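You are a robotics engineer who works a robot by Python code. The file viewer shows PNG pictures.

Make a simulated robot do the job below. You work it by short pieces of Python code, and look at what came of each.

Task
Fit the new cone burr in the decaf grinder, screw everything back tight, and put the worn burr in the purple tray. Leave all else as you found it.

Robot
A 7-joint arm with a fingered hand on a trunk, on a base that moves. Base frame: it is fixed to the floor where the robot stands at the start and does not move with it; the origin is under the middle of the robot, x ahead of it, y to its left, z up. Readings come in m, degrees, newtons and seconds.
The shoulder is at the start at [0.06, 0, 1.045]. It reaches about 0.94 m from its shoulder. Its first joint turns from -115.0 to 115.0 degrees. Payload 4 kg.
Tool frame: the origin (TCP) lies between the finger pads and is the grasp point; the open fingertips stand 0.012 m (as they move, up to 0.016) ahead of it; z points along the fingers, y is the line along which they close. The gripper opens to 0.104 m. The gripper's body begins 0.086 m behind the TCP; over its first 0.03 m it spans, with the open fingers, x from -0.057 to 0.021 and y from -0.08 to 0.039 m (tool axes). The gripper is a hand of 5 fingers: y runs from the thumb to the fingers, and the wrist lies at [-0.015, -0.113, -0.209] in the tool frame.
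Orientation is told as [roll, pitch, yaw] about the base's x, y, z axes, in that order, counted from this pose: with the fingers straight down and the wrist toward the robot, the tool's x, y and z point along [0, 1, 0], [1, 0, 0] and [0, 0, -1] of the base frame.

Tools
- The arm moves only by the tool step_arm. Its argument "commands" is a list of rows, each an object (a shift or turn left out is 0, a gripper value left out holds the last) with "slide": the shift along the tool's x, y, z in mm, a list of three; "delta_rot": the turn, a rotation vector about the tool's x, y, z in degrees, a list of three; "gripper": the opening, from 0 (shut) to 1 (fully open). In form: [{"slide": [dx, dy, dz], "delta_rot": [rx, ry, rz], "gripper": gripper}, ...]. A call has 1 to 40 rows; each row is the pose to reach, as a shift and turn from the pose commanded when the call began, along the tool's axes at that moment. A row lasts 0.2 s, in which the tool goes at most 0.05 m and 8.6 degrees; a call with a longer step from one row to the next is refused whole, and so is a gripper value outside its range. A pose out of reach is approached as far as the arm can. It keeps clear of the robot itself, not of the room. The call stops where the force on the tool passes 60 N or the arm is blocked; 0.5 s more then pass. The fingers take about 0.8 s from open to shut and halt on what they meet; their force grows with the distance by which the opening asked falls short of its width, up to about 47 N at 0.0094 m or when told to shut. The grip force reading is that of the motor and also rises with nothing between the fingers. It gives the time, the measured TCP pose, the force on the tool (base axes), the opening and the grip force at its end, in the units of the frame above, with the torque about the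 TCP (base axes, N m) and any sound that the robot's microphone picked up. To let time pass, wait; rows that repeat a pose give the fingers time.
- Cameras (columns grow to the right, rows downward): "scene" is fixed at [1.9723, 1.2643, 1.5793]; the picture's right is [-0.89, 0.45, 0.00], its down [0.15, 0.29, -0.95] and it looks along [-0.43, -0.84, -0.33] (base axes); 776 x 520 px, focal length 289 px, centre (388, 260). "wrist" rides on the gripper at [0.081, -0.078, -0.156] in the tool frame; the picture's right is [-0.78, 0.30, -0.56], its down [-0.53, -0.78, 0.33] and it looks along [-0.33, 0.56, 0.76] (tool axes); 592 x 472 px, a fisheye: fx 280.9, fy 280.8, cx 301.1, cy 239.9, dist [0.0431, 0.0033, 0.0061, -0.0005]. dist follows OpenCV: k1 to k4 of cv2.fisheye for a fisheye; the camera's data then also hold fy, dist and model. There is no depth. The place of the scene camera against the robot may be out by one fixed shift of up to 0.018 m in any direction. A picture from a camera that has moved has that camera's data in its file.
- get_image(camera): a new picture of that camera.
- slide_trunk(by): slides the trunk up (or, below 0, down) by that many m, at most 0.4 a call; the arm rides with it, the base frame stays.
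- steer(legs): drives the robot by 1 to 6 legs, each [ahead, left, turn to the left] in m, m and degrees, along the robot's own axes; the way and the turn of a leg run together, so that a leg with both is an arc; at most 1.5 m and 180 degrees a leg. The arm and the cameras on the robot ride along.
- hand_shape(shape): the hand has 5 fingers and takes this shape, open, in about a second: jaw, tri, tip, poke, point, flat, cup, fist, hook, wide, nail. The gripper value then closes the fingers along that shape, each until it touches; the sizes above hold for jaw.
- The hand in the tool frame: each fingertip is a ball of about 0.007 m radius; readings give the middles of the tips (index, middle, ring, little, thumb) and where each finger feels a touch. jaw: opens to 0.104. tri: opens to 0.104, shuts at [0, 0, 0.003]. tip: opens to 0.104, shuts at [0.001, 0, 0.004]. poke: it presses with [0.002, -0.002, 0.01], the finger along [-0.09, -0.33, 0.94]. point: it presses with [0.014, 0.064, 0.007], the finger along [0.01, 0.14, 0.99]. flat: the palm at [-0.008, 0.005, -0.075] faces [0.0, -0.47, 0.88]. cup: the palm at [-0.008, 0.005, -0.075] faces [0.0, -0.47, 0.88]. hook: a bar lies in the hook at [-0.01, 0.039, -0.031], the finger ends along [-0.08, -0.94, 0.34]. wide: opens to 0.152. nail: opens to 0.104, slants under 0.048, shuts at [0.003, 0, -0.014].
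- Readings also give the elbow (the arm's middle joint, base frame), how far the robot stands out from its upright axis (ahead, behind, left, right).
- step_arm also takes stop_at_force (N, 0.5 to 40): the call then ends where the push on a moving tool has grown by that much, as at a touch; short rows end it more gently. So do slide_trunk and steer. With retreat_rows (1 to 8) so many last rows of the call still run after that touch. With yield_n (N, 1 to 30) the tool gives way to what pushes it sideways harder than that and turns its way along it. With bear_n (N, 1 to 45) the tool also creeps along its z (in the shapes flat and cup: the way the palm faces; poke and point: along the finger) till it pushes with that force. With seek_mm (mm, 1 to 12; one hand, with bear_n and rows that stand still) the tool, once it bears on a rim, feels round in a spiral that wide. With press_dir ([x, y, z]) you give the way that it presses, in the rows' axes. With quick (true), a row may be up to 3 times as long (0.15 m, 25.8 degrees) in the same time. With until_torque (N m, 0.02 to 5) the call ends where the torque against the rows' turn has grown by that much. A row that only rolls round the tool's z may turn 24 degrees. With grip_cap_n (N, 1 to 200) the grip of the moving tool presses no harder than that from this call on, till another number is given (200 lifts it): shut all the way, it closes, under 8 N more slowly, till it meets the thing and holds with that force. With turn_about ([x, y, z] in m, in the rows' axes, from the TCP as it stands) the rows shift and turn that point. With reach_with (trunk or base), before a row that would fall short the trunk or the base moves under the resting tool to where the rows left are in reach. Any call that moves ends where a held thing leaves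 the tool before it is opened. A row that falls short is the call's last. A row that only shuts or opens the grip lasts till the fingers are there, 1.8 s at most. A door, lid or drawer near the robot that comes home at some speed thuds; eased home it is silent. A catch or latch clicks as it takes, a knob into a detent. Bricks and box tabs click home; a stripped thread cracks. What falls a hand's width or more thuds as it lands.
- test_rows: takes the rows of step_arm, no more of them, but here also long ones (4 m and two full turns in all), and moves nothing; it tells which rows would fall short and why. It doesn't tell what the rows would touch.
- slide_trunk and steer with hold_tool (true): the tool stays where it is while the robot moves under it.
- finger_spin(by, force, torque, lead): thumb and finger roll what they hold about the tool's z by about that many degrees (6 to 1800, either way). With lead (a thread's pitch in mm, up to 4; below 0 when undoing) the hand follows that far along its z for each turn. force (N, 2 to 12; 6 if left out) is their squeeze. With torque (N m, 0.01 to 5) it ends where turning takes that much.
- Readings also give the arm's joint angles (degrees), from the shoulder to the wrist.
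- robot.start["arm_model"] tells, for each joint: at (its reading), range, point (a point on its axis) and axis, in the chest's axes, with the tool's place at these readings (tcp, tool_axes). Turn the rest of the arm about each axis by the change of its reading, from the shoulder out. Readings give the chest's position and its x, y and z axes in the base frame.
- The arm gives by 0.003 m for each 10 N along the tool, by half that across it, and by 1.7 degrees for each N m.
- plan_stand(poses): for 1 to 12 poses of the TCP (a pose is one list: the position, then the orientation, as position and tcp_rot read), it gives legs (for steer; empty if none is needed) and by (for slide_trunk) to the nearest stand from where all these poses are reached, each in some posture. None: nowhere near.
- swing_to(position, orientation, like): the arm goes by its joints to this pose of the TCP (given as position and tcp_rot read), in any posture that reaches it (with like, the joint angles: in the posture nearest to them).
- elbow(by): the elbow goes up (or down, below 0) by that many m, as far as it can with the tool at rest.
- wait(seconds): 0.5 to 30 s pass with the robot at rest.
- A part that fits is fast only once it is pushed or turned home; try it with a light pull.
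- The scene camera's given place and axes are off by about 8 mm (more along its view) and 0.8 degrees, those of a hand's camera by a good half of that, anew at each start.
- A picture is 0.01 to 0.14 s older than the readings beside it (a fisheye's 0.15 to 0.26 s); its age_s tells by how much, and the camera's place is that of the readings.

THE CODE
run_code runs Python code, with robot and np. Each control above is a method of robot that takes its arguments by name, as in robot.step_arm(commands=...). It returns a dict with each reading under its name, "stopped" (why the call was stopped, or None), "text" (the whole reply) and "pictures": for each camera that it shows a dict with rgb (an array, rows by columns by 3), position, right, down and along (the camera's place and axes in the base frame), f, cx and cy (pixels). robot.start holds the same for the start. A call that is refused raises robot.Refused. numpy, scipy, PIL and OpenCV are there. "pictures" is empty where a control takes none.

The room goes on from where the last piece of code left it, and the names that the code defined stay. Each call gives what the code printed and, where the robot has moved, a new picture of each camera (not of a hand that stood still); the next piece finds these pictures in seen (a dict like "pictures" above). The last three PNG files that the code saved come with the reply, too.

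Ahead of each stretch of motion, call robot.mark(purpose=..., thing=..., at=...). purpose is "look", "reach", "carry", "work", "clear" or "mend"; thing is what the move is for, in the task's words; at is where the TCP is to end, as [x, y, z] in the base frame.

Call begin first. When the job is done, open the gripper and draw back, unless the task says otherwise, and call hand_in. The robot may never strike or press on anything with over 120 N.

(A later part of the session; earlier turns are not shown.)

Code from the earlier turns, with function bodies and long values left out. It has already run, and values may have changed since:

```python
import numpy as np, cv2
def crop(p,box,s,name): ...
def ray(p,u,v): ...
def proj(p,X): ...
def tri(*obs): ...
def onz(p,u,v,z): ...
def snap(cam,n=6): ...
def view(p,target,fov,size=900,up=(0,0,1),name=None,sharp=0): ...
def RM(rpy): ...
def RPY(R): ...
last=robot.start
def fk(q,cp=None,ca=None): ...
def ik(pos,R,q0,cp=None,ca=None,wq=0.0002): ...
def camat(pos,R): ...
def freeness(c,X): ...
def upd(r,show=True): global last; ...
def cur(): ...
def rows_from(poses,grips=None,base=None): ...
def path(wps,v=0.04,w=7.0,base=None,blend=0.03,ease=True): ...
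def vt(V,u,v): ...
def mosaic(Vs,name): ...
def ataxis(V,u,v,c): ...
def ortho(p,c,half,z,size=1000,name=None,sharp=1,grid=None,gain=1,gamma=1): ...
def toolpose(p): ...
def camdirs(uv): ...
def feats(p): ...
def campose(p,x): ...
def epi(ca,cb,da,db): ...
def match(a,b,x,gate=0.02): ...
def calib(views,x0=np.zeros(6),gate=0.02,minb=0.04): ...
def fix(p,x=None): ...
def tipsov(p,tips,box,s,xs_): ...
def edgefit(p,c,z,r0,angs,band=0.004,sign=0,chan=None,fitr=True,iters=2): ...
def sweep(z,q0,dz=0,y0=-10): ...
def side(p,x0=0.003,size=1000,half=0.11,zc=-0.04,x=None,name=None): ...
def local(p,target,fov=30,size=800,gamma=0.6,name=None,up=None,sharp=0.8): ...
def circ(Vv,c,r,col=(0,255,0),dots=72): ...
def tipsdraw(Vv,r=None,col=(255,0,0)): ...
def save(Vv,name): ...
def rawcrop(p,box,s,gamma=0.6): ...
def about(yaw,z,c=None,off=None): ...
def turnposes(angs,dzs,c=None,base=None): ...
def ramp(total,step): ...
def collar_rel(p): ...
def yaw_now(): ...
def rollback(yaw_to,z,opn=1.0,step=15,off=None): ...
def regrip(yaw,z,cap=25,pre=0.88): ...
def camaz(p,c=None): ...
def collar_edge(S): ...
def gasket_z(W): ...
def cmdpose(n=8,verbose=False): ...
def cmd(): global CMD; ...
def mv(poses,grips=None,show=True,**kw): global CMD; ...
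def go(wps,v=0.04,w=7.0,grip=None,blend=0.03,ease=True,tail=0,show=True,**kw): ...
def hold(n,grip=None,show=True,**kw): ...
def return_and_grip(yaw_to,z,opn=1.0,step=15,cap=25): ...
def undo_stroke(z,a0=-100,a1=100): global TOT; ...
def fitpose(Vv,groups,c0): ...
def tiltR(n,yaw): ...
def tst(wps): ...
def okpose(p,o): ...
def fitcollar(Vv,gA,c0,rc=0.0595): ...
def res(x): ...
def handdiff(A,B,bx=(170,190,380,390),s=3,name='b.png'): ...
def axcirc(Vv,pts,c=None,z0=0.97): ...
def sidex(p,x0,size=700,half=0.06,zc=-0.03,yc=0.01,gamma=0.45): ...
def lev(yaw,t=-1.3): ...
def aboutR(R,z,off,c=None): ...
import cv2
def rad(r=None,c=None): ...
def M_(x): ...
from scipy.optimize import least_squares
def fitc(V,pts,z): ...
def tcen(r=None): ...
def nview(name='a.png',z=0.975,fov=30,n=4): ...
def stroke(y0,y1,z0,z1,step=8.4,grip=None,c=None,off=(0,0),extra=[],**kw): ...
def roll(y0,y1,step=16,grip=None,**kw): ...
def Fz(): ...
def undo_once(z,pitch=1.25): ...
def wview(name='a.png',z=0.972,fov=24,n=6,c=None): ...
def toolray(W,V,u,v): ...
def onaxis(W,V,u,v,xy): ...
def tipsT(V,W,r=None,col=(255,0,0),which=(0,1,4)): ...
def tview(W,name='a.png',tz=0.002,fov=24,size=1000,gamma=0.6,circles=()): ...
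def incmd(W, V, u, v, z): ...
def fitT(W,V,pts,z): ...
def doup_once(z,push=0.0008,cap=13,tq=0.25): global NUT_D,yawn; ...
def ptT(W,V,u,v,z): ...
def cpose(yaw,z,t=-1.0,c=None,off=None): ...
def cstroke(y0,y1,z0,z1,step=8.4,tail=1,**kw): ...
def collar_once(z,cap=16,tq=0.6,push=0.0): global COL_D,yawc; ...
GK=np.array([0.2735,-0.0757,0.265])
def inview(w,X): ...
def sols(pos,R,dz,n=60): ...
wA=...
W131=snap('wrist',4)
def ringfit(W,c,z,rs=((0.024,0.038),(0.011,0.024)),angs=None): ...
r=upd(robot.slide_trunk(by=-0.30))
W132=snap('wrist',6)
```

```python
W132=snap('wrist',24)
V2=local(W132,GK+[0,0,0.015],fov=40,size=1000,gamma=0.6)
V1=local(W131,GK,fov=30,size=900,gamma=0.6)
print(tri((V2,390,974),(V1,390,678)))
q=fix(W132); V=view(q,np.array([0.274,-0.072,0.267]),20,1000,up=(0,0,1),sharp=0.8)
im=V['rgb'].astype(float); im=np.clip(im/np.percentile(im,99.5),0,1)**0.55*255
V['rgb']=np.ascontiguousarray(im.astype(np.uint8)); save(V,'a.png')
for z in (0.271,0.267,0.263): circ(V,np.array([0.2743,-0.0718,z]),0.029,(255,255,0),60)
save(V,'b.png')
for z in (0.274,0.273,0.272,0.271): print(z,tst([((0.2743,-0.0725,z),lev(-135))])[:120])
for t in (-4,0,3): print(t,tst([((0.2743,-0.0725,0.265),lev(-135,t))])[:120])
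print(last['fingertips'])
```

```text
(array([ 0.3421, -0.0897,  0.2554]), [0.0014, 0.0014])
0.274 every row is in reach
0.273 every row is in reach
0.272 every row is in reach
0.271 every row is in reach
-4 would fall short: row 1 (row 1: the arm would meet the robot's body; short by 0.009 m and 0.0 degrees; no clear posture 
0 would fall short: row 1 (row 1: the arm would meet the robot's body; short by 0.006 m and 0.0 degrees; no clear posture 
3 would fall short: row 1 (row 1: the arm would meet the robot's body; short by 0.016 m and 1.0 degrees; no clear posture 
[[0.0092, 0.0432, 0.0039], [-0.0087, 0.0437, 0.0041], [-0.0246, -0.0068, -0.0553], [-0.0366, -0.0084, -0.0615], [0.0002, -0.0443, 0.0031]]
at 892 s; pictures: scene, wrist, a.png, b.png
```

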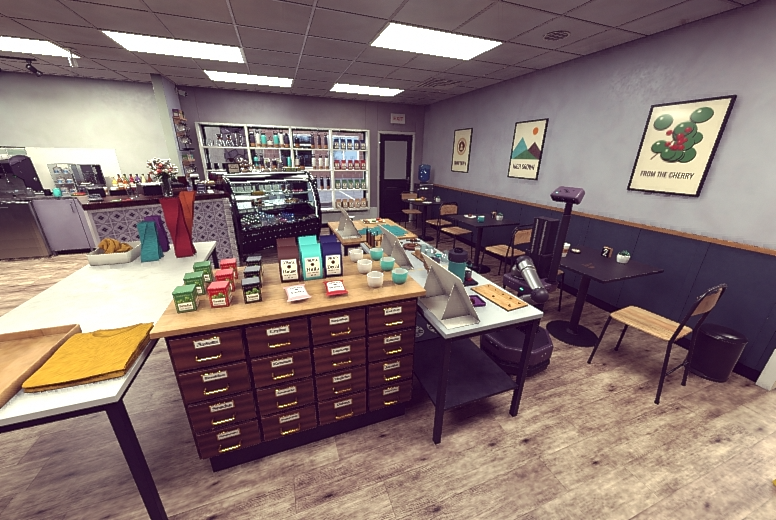

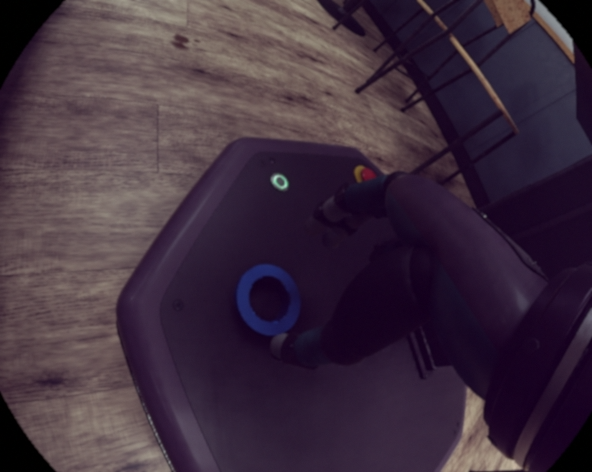

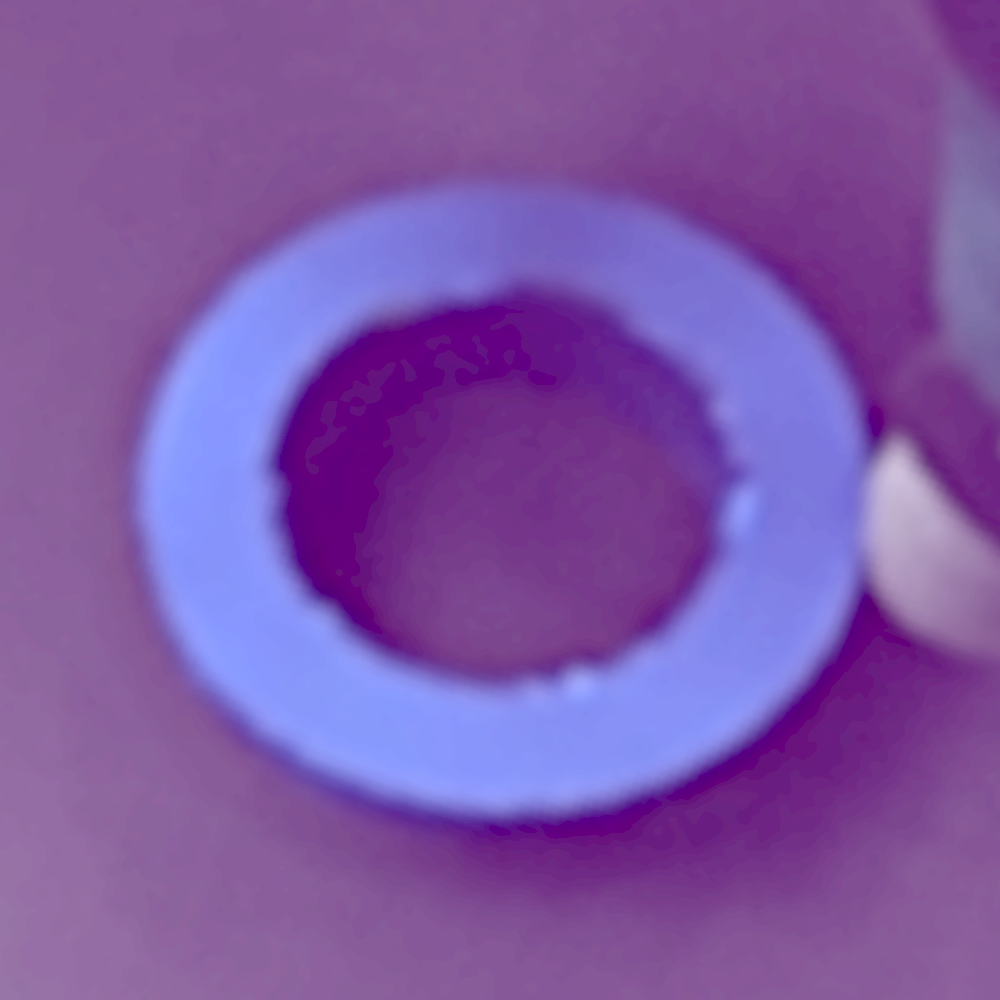

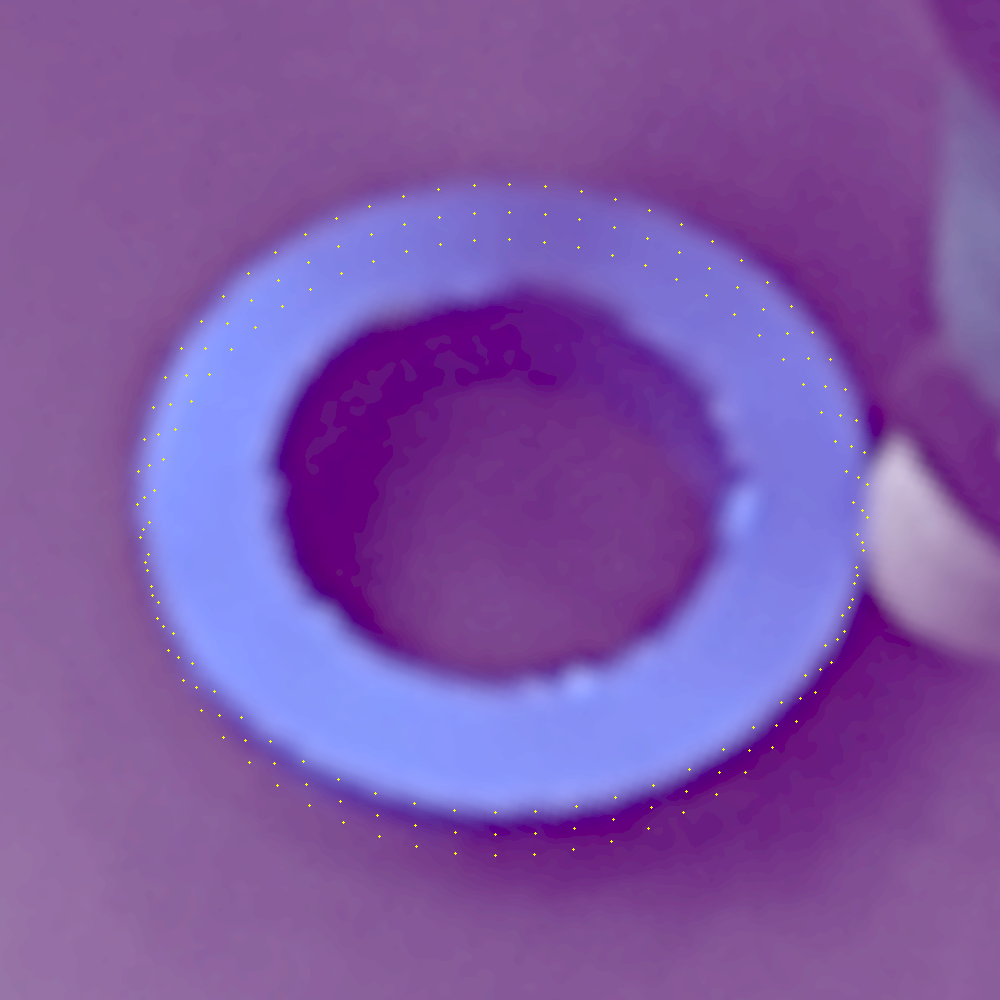

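```python
robot.mark(purpose='mend',thing='blue gasket that fell on the robot base',at=[0.2743,-0.0722,0.2735])
r=go([((0.2743,-0.0722,0.30),lev(-135)),((0.2743,-0.0722,0.2735),lev(-135))],v=0.012,grip=0.60,blend=0.005,tail=2,stop_at_force=5)
rad(c=np.array([0.2743,-0.072])); print(r['elbow'])
W133=snap('wrist',16)
V=tview(W133,None,tz=0.003,fov=32,gamma=0.45); save(V,'a.png')
for z in (0.268,0.271,0.274): print(z,ringfit(W133,(0.2743+(z-0.271)*0.7,-0.072),z,angs=np.r_[-100:20:5,80:200:5]))
```

```text
stopped: None | clock=895.6 position=[0.2756, -0.0726, 0.2753] tcp_rot=[-0.1, -1.2, -134.7] force=[-0.3, -0.2, 0.6] moment=[0.0, -0.01, -0.03] opening=0.0632 gripper_force=0.0 joint angles=[-46.5, 107.1, -17.7, 111.1, 86.6, 17.4, 87.9]
  extra: {'mean force': [-0.11, 0.01, -0.01], "joints allow a turn about the tool's z of": [180.0, -10.0]}
I r=0.0388 z=0.2724 | M r=0.0385 z=0.2718 | R r=0.0246 z=0.3305 | L r=0.0366 z=0.3367 | T r=0.0394 z=0.2712
    position: [0.2756, -0.0726, 0.2753]
    force: [-0.3, -0.2, 0.6]
    mean force: [-0.11, 0.01, -0.01]
    moment: [0.0, -0.01, -0.03]
    opening: 0.0632
    gripper_force: 0.0
[0.4231, 0.2398, 0.7397]
0.268 [[0.2716, -0.0704, 0.0299, 0.25], [0.272, -0.0707, 0.0188, 0.36]]
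0.271 [[0.274, -0.0702, 0.0293, 0.24], [0.2744, -0.0706, 0.0184, 0.36]]
0.274 [[0.2764, -0.0702, 0.0287, 0.23], [0.2768, -0.0705, 0.018, 0.36]]
at 896 s; pictures: scene, wrist, a.png
```

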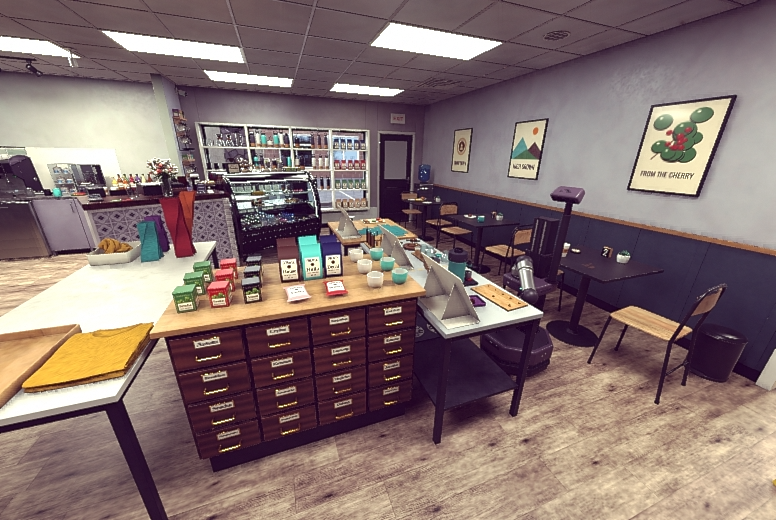

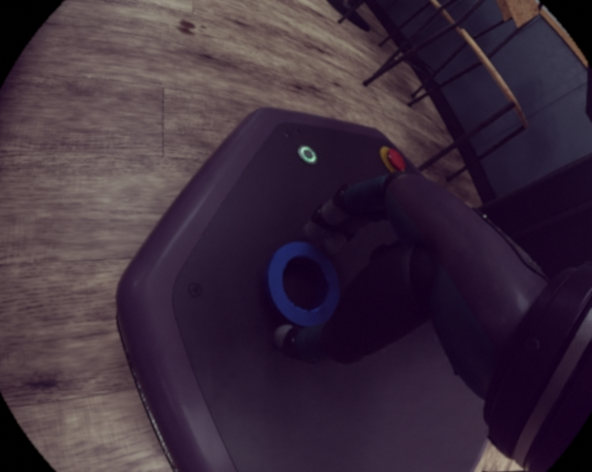

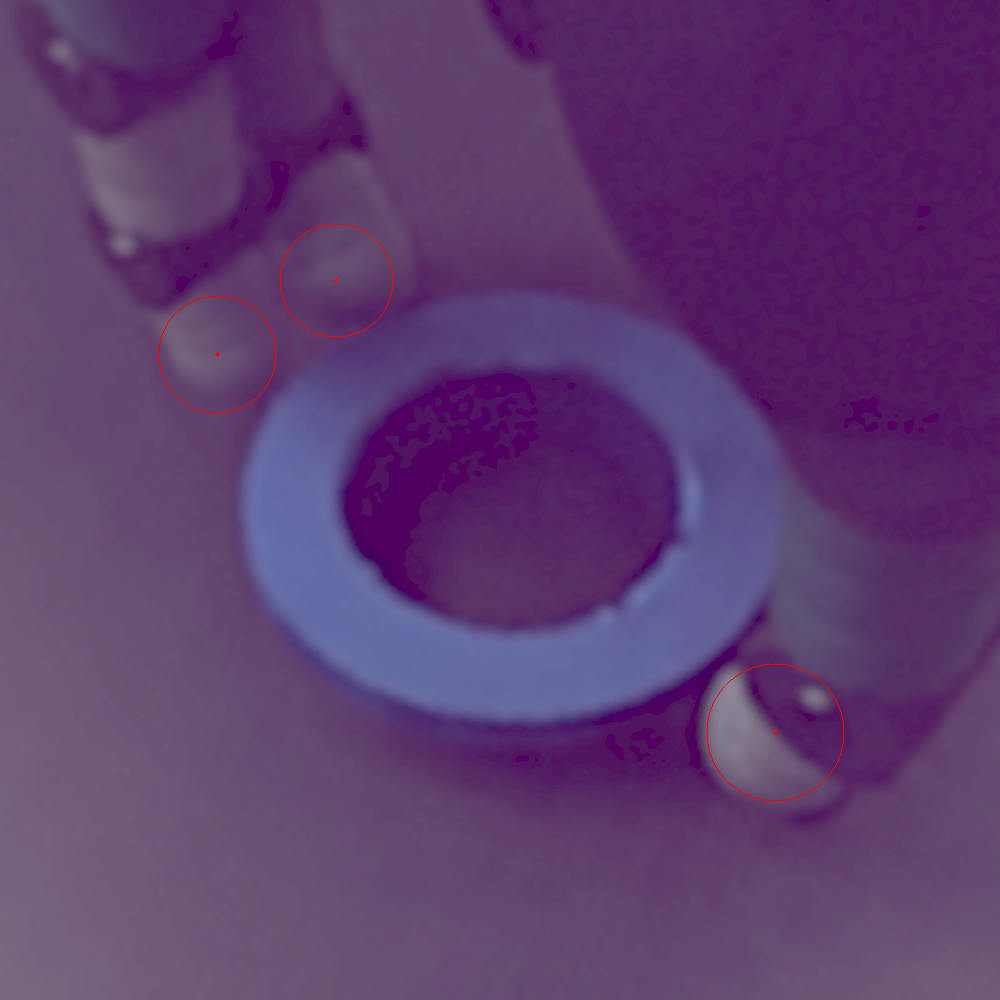

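```python
t,Rr=toolpose(W133); print(t,RPY(Rr),cmd()[0])
for z in (0.270,0.272,0.274):
    o=ringfit(W133,(0.2743+(z-0.271)*0.7,-0.072),z,angs=np.r_[-100:20:5,80:200:5])[0]
    print(z,o,np.round(Rr.T@(np.r_[o[:2],z]-t),4))
t2,Rr2=toolpose(W132); print(t2)
for z in (0.273,0.272,0.271,0.270,0.269): print(z,tst([((0.2743,-0.0722,z),lev(-135))])[:110])
print(last['text'])
```

```text
[ 0.2759 -0.0715  0.2739] [  -0.1208   -1.3345 -134.5886] [ 0.2743 -0.0722  0.2735]
0.27 [0.2732, -0.0703, 0.0295, 0.24] [-0.0027  0.0009  0.0039]
0.272 [0.2748, -0.0702, 0.0291, 0.24] [-0.0016 -0.0002  0.0019]
0.274 [0.2764, -0.0702, 0.0287, 0.23] [-0.0005 -0.0013 -0.0001]
[ 0.2736 -0.0747  0.3208]
0.273 every row is in reach
0.272 every row is in reach
0.271 every row is in reach
0.27 every row is in reach
0.269 every row is in reach
clock: 895.6
position: [0.2756, -0.0726, 0.2753]
tcp_rot: [-0.1, -1.2, -134.7]
force: [-0.3, -0.2, 0.6]
mean force: [-0.11, 0.01, -0.01]
moment: [0.0, -0.01, -0.03]
opening: 0.0632
gripper_force: 0.0
shape: tri
fingertips: [[0.0094, 0.0377, 0.0037], [-0.0088, 0.0382, 0.0043], [-0.0246, -0.0068, -0.0553], [-0.0366, -0.0084, -0.0615], [-0.0006, -0.039, 0.0033]]
joint angles: [-46.5, 107.1, -17.7, 111.1, 86.6, 17.4, 87.9]
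elbow: [0.4231, 0.2398, 0.7397]
joints allow a turn about the tool's z of: [180.0, -10.0]
trunk travel left (down, up): [-0.424, 0.566]
robot x, y, heading: [0.131, 0.0033, -0.1]
stands out: [0.368, 0.276, 0.328, 0.276]
chest position: [0.1319, 0.0007, 0.8444]
chest axes: [[1.0, 0.0008, -0.0009], [-0.0008, 1.0, -0.0013], [0.0009, 0.0013, 1.0]]
at 896 s; pictures: scene, wrist
```

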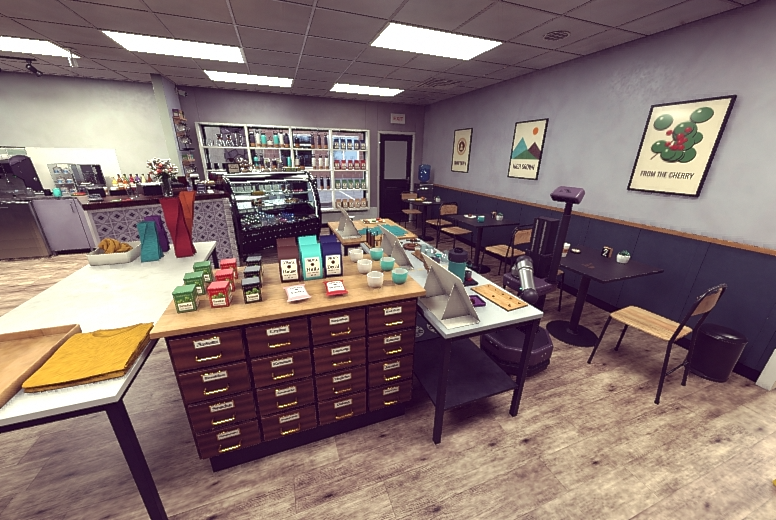

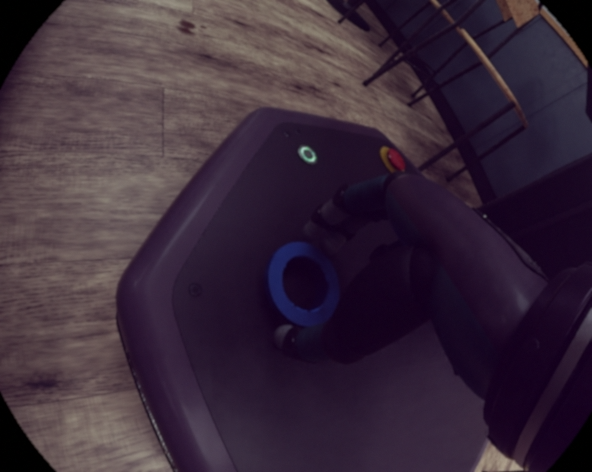

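```python
PG=np.array([0.2738,-0.0717,0.2723])
r=mv([(PG,lev(-135))]*2,[0.56,0.56],show=False)
r=hold(5,0.0,grip_cap_n=7)
rad(c=np.array([0.2743,-0.072])); print(r['fingertips'],r['elbow'])
W134=snap('wrist',16)
V=tview(W134,None,tz=0.003,fov=32,gamma=0.45); save(V,'a.png')
```

```text
stopped: None | clock=897.9 position=[0.2756, -0.072, 0.2725] tcp_rot=[-0.1, -1.2, -134.7] force=[0.9, 0.6, -0.1] moment=[0.02, -0.02, 0.0] opening=0.0508 gripper_force=7.5 joint angles=[-46.6, 107.3, -17.6, 110.9, 86.6, 17.3, 88.1]
  extra: {'mean force': [0.04, -0.06, 0.02], 'touch': [[0.0077, 0.028, 0.0041], [-0.0076, 0.0282, 0.0042], None, None, [-0.0004, -0.0273, 0.0033]], "joints allow a turn about the tool's z of": [180.0, -10.0]}
I r=0.0332 z=0.2688 | M r=0.0333 z=0.2689 | R r=0.0252 z=0.3366 | L r=0.0357 z=0.3416 | T r=0.0345 z=0.2688
    position: [0.2756, -0.072, 0.2725]
    force: [0.9, 0.6, -0.1]
    mean force: [0.04, -0.06, 0.02]
    moment: [0.02, -0.02, 0.0]
    opening: 0.0508
    gripper_force: 7.5
    touch: [[0.0077, 0.028, 0.0041], [-0.0076, 0.0282, 0.0042], -, -, [-0.0004, -0.0273, 0.0033]]
[[0.0092, 0.0325, 0.0044], [-0.009, 0.0331, 0.0043], [-0.0247, -0.0064, -0.0642], [-0.0355, -0.0069, -0.0692], [0.0001, -0.0336, 0.003]] [0.4234, 0.2411, 0.7403]
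at 898 s; pictures: scene, wrist, a.png
```

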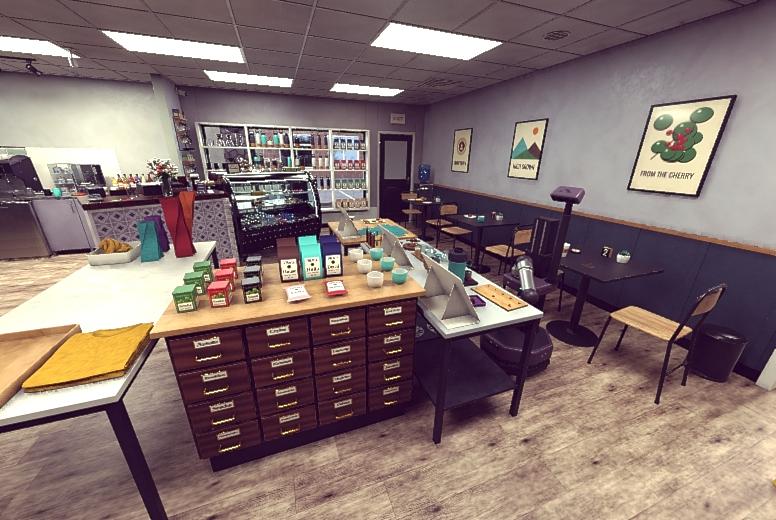

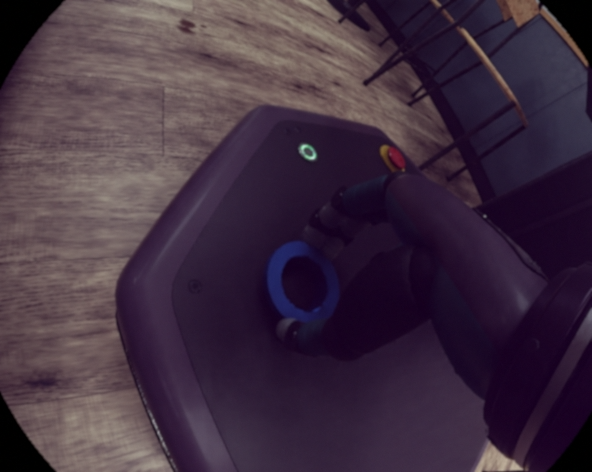

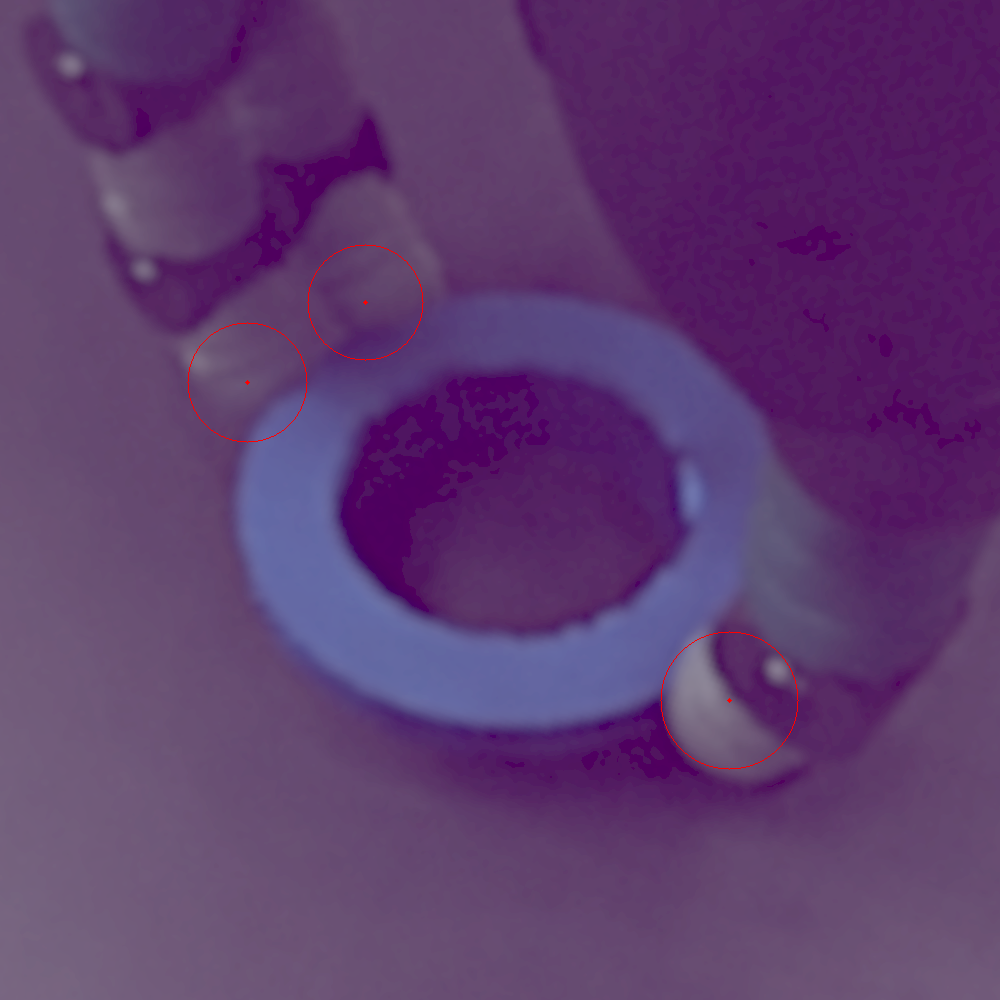

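```python
robot.mark(purpose='carry',thing='blue gasket',at=[0.2738,-0.0717,0.60])
r=go([(PG+[0,0,0.025],lev(-135))],v=0.008,tail=1,show=False)
rad(c=PG); print(r['fingertips'],r['elbow'])
W135=snap('wrist',10)
V=tview(W135,None,tz=0.003,fov=32,gamma=0.45); save(V,'a.png')
tt=r.get('touch')
ok=tt is not None and all(tt[i] is not None for i in (0,1,4)) and r['opening']>0.048 and not r['stopped']
print(ok)
if ok:
    r=upd(robot.slide_trunk(by=0.30)); CMD=None
    W136=snap('wrist',10)
    V=tview(W136,None,tz=0.003,fov=32,gamma=0.5); save(V,'b.png')
```

```text
I r=0.0342 z=0.2947 | M r=0.0336 z=0.2948 | R r=0.0242 z=0.3633 | L r=0.0356 z=0.3683 | T r=0.0339 z=0.2947
    position: [0.2755, -0.073, 0.2984]
    force: [0.2, -0.2, -0.6]
    moment: [0.01, -0.03, -0.01]
    opening: 0.0508
    gripper_force: 7.0
    touch: [[0.0071, 0.0281, 0.0041], [-0.0075, 0.0286, 0.0039], -, -, [-0.0004, -0.0285, 0.0038]]
[[0.0092, 0.0325, 0.0044], [-0.009, 0.0331, 0.0043], [-0.0252, -0.0061, -0.065], [-0.037, -0.0062, -0.07], [0.0001, -0.0336, 0.003]] [0.4298, 0.2448, 0.7647]
True
stopped: None | clock=903.8 position=[0.2749, -0.0717, 0.5965] tcp_rot=[-0.1, -1.2, -134.7] force=[-0.1, -0.6, 0.7] moment=[0.01, 0.0, 0.0] opening=0.0508 gripper_force=7.0 joint angles=[-45.7, 103.5, -17.8, 115.5, 88.9, 16.5, 83.8]
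  extra: {'touch': [[0.0068, 0.0278, 0.0036], [-0.0071, 0.0281, 0.0042], None, None, [0.0003, -0.0288, 0.0028]]}
at 904 s; pictures: scene, wrist, a.png, b.png
```

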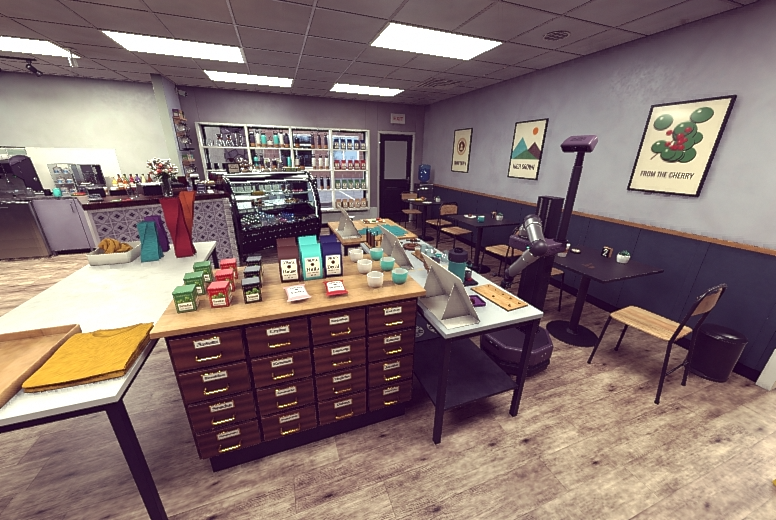

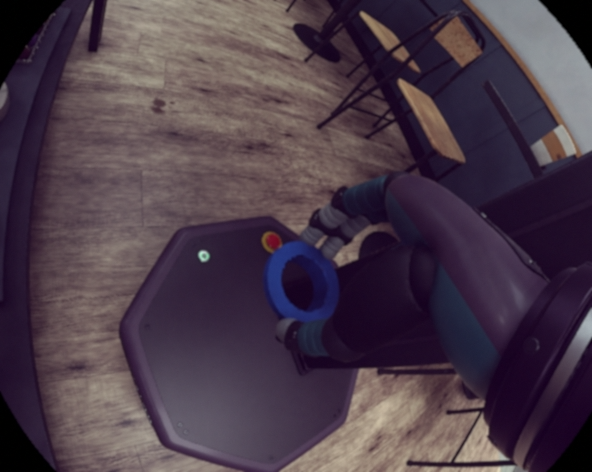

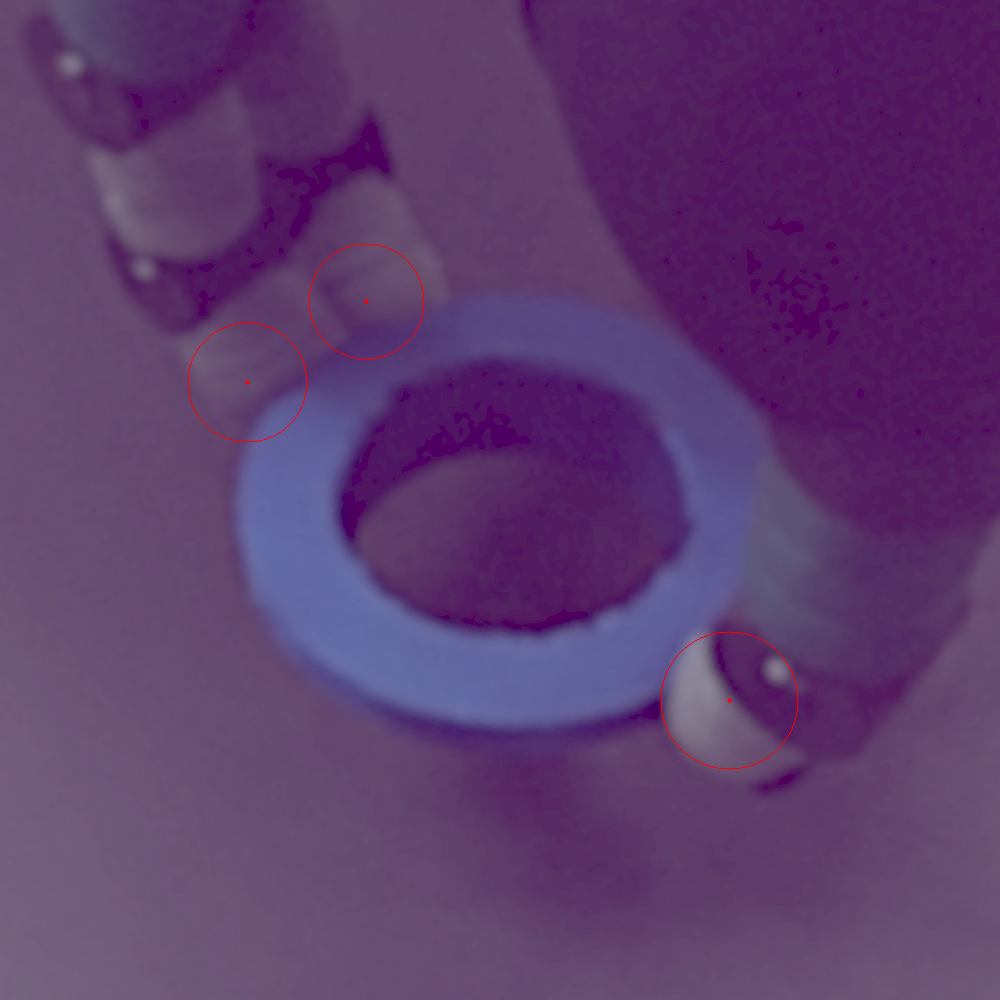

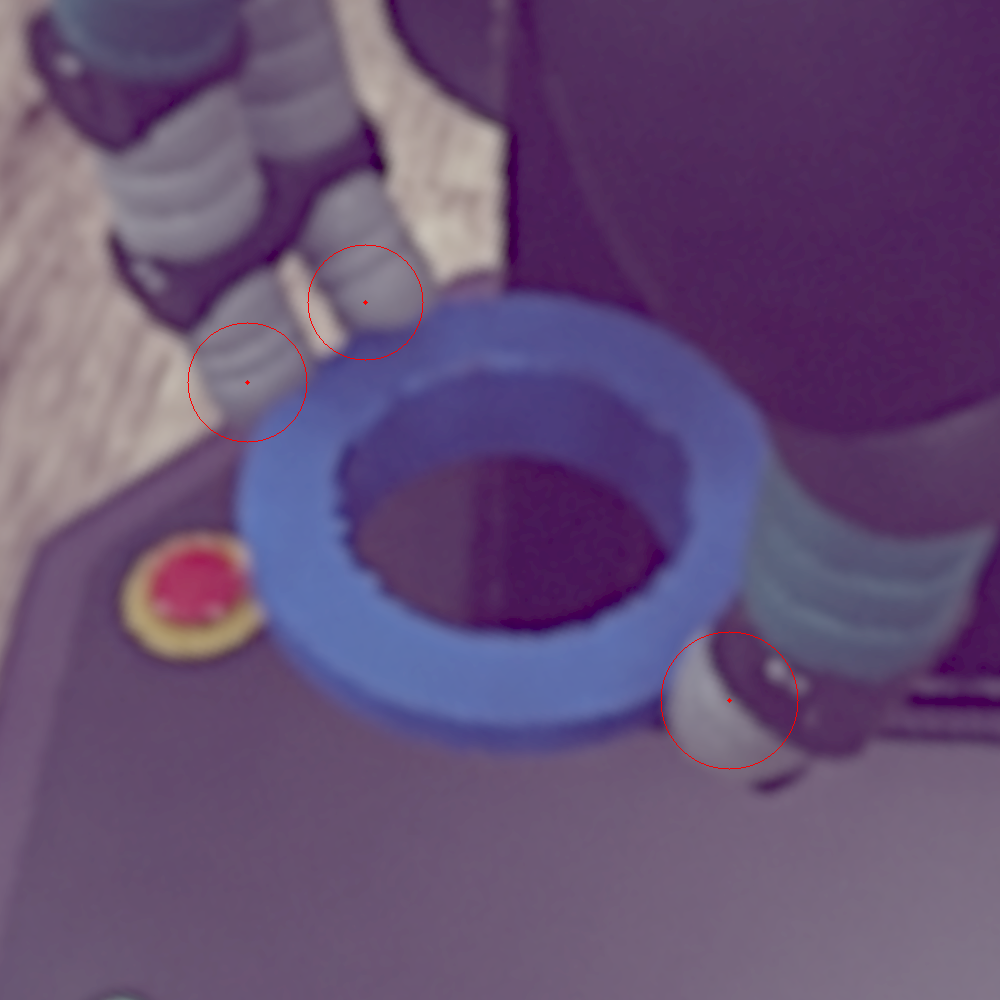

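```python
GA=np.array([0.7447,-0.0857])
wB=[((0.28,0.12,0.62),lev(-135)),((0.30,0.24,0.72),lev(-135)),((0.42,0.20,1.02),lev(-100)),((0.66,-0.02,1.08),lev(-35)),((GA[0],GA[1],1.06),lev(-12)),((GA[0],GA[1],1.035),lev(-10))]
ps=path(wB,0.04,6.5,cmd(),0.04); print(len(ps))
tx=robot.test_rows(commands=rows_from(ps,None,cmd()))['text'].split('\nfingertips')[0]; print(tx)
print(np.round([p for p,_ in ps[-8:]],3))
if tx.startswith('every') and len(ps)<39:
    robot.mark(purpose='carry',thing='blue gasket',at=[GA[0],GA[1],1.035])
    r=go(wB,v=0.04,w=6.5,blend=0.04,tail=2)
    W137=snap('wrist',10)
    V=tview(W137,None,tz=0.012,fov=40,gamma=0.5,circles=[(np.r_[GA,1.004],0.029),(np.r_[GA,1.004],0.023)]); save(V,'a.png')
```

```text
33
every row is in reach
[[ 0.618  0.019  1.069]
 [ 0.642 -0.003  1.075]
 [ 0.665 -0.023  1.077]
 [ 0.689 -0.042  1.073]
 [ 0.712 -0.061  1.068]
 [ 0.733 -0.077  1.058]
 [ 0.745 -0.086  1.048]
 [ 0.745 -0.086  1.035]]
stopped: None | clock=911.6 position=[0.7448, -0.0873, 1.0338] tcp_rot=[0.0, -1.4, -9.9] force=[0.1, 0.0, -0.6] moment=[-0.02, 0.04, -0.01] opening=0.0504 gripper_force=6.7 joint angles=[9.0, 27.6, -2.3, 100.0, 6.1, 14.0, -6.1]
  extra: {'mean force': [0.12, -0.18, -0.34], 'touch': [[0.0059, 0.0277, 0.004], [-0.0057, 0.0274, 0.0038], None, None, [-0.0002, -0.0284, 0.0033]], "joints allow a turn about the tool's z of": [150.0, -150.0]}
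at 912 s; pictures: scene, wrist, a.png
```

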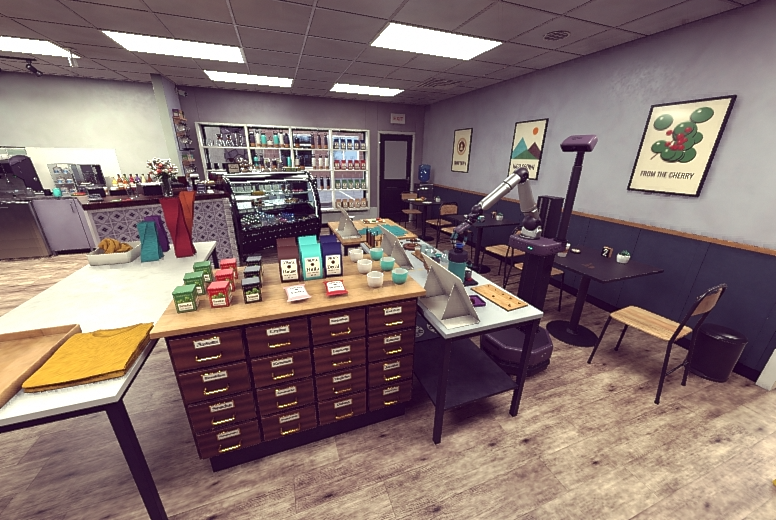

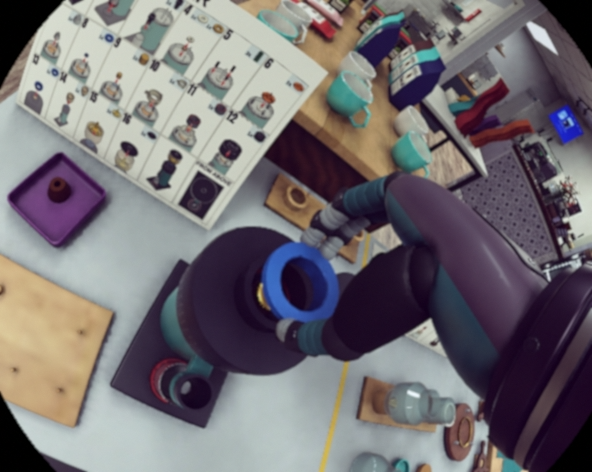

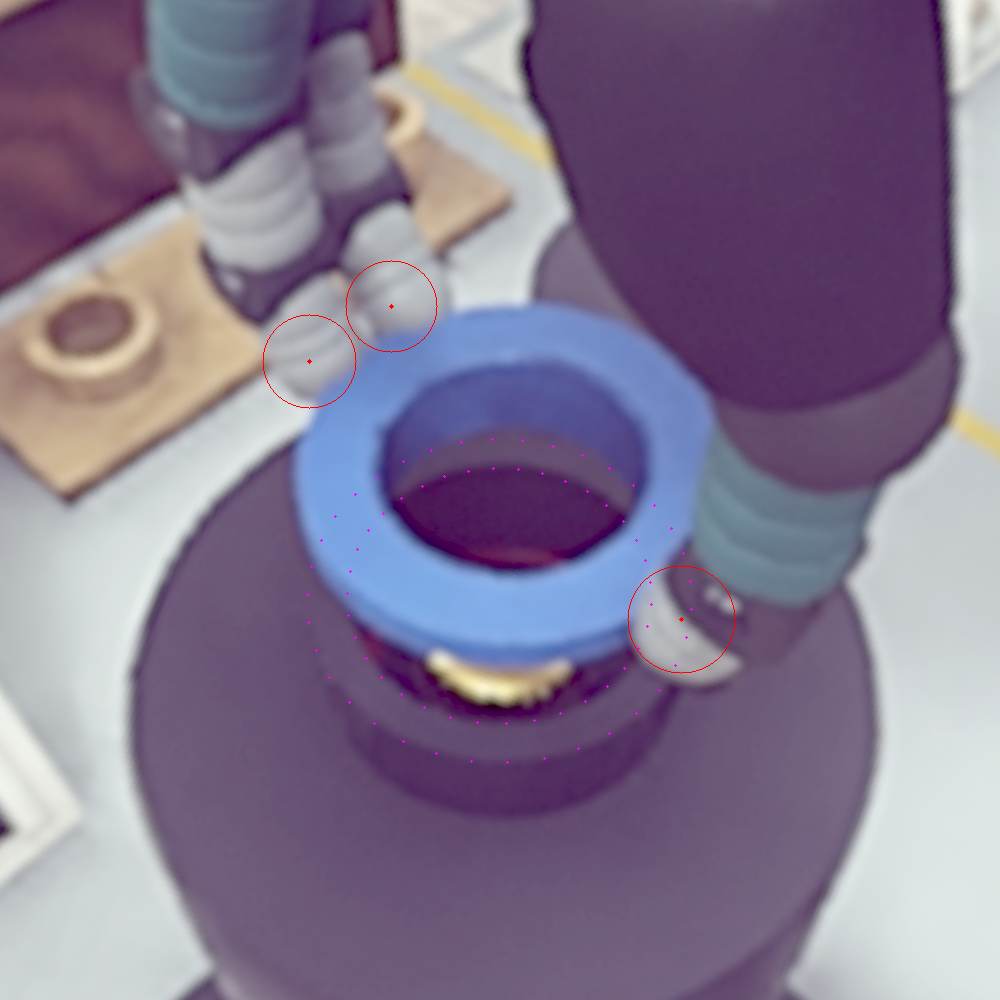

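```python
t,Rr=toolpose(W137); print(t,cmd()[0])
V=local(W137,np.r_[GA,1.012],fov=28,size=1100,gamma=0.5); V['rgb']=np.ascontiguousarray(V['rgb']); save(V,'a.png')
camd=np.array(fix(W137)['position'])-t; az=np.degrees(np.arctan2(camd[1],camd[0])); print(az)
for dz in (0.0,0.001,0.002,0.003):
    z=t[2]-dz
    o=ringfit(W137,t[:2],z,angs=az+np.r_[-130:-35:5,125:200:5])
    print(dz,o,np.round(np.array(o[0][:2])-t[:2],4),np.round(np.array(o[1][:2])-t[:2],4))
```

```text
[ 0.7458 -0.0878  1.0346] [ 0.7447 -0.0857  1.035 ]
127.50982840401096
0.0 [[0.7425, -0.087, 0.0296, 0.38], [0.7425, -0.087, 0.0188, 0.4]] [-0.0033  0.0008] [-0.0033  0.0008]
0.001 [[0.7429, -0.0876, 0.0298, 0.38], [0.743, -0.0877, 0.0189, 0.41]] [-0.0029  0.0002] [-0.0028  0.0001]
0.002 [[0.7434, -0.0882, 0.0301, 0.38], [0.7435, -0.0883, 0.019, 0.42]] [-0.0024 -0.0004] [-0.0023 -0.0005]
0.003 [[0.7438, -0.0889, 0.0303, 0.39], [0.744, -0.0889, 0.019, 0.43]] [-0.002  -0.0011] [-0.0018 -0.0011]
at 912 s; pictures: a.png
```

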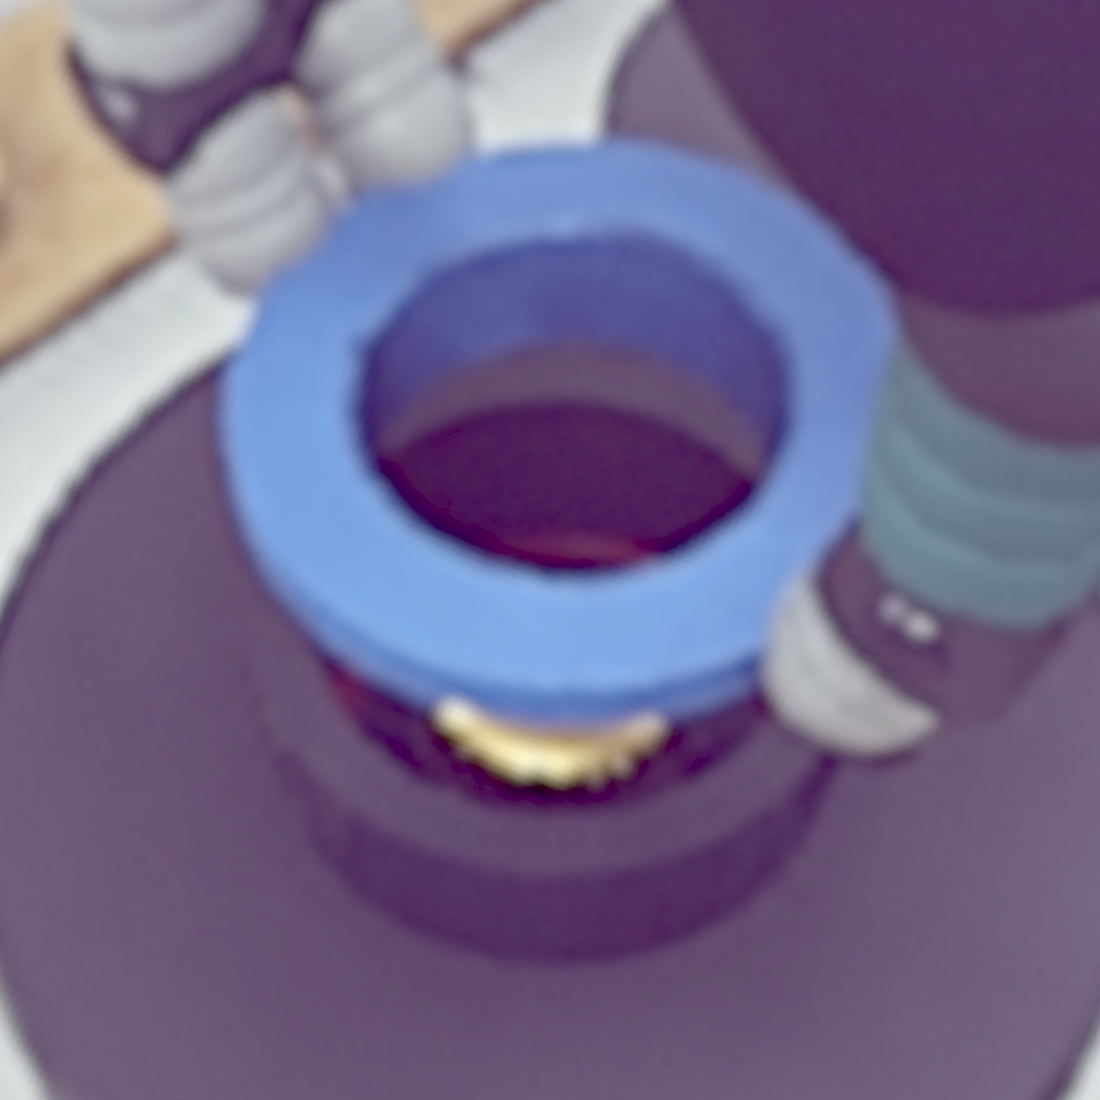

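```python
bore=[(385,457),(450,420),(510,403),(570,400),(640,413),(700,440),(752,480),(335,690),(400,765),(480,800),(555,810),(640,795),(720,758),(775,710)]
outer=[(280,752),(350,815),(450,863),(555,877),(660,862),(760,815),(835,750)]
for z in (1.002,1.004,1.006):
    print(z,fitc(V,bore,z),fitc(V,outer,z)[0])
gin=[(357,410),(372,345),(430,280),(500,243),(600,232),(680,255),(750,310),(792,385),(775,470),(700,545),(570,582),(450,552),(380,480)]
gout=[(220,410),(245,330),(490,158),(600,138),(700,158),(235,500),(290,590),(400,660),(560,692),(700,668)]
gbot=[(385,450),(450,380),(510,352),(570,343),(640,355),(710,395),(765,460)]
for dz in (0.0,0.001,0.002): print(dz,fitc(V,gin,t[2]-dz)[0],fitc(V,gout,t[2]-dz)[0])
for dz in (0.013,0.015,0.017): print(dz,fitc(V,gbot,t[2]-dz)[0])
```

```text
1.002 (array([ 0.7454, -0.0877,  0.0235]), array([ 0.1,  0. ,  0.1,  0. , -0.1, -0.2,  0. , -0.1,  0.2,  0. , -0. ,
       -0.3, -0.1,  0.5])) [ 0.7465 -0.0889  0.0316]
1.004 (array([ 0.7446, -0.0866,  0.0232]), array([ 0.1,  0. ,  0.1,  0. , -0.1, -0.2,  0. , -0.1,  0.2,  0. , -0. ,
       -0.3, -0.1,  0.5])) [ 0.7457 -0.0878  0.0312]
1.006 (array([ 0.7438, -0.0856,  0.0229]), array([ 0.1,  0. ,  0.1,  0. , -0.1, -0.2,  0. , -0.1,  0.2,  0. , -0. ,
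       -0.3, -0.1,  0.5])) [ 0.7449 -0.0868  0.0309]
0.0 [ 0.743  -0.0869  0.0181] [ 0.7435 -0.087   0.029 ]
0.001 [ 0.7435 -0.0875  0.0183] [ 0.7439 -0.0877  0.0292]
0.002 [ 0.744  -0.0881  0.0184] [ 0.7444 -0.0883  0.0294]
0.013 [ 0.7425 -0.086   0.0174]
0.015 [ 0.7434 -0.0872  0.0177]
0.017 [ 0.7442 -0.0883  0.0179]
at 912 s; pictures: none, as the robot has not moved
```

```python
GB=np.array([0.7457,-0.0850])
robot.mark(purpose='carry',thing='blue gasket',at=[GB[0],GB[1],1.010])
ps=[(np.r_[GB,z],lev(-10)) for z in [1.031,1.026,1.0225,1.020,1.018,1.016,1.014,1.012,1.0105,1.009,1.008,1.008]]
r=mv(ps,stop_at_force=2.5)
rad(c=GA)
W138=snap('wrist',10)
V=local(W138,np.r_[GA,1.008],fov=28,size=1100,gamma=0.5); V['rgb']=np.ascontiguousarray(V['rgb']); save(V,'a.png')
```

```text
stopped: stopped in row 11: the force on the tool changed by as much as was asked; the commanded pose now lies on the row's line, as far along as the tool got | clock=914.4 position=[0.7456, -0.0852, 1.01] tcp_rot=[0.0, -1.4, -10.0] force=[0.7, 0.0, 1.0] moment=[0.0, 0.01, -0.01] opening=0.0507 gripper_force=7.3 joint angles=[9.1, 30.2, -1.9, 100.8, 6.2, 10.6, -6.1]
  extra: {'touch': [[0.0065, 0.0284, 0.0035], [-0.0058, 0.0264, 0.004], None, None, [-0.0002, -0.0292, 0.0037]], "joints allow a turn about the tool's z of": [160.0, -160.0], 'stopped in row 11': "the force on the tool changed by as much as was asked; the commanded pose now lies on the row's line, as far along as the tool got"}
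I r=0.0346 z=1.0065 | M r=0.0340 z=1.0075 | R r=0.0242 z=1.0748 | L r=0.0374 z=1.0808 | T r=0.0336 z=1.0069
    position: [0.7456, -0.0852, 1.01]
    force: [0.7, 0.0, 1.0]
    moment: [0.0, 0.01, -0.01]
    opening: 0.0507
    gripper_force: 7.3
    touch: [[0.0065, 0.0284, 0.0035], [-0.0058, 0.0264, 0.004], -, -, [-0.0002, -0.0292, 0.0037]]
    stopped in row 11: the force on the tool changed by as much as was asked; the commanded pose now lies on the row's line, as far along as the tool got
at 914 s; pictures: scene, wrist, a.png
```

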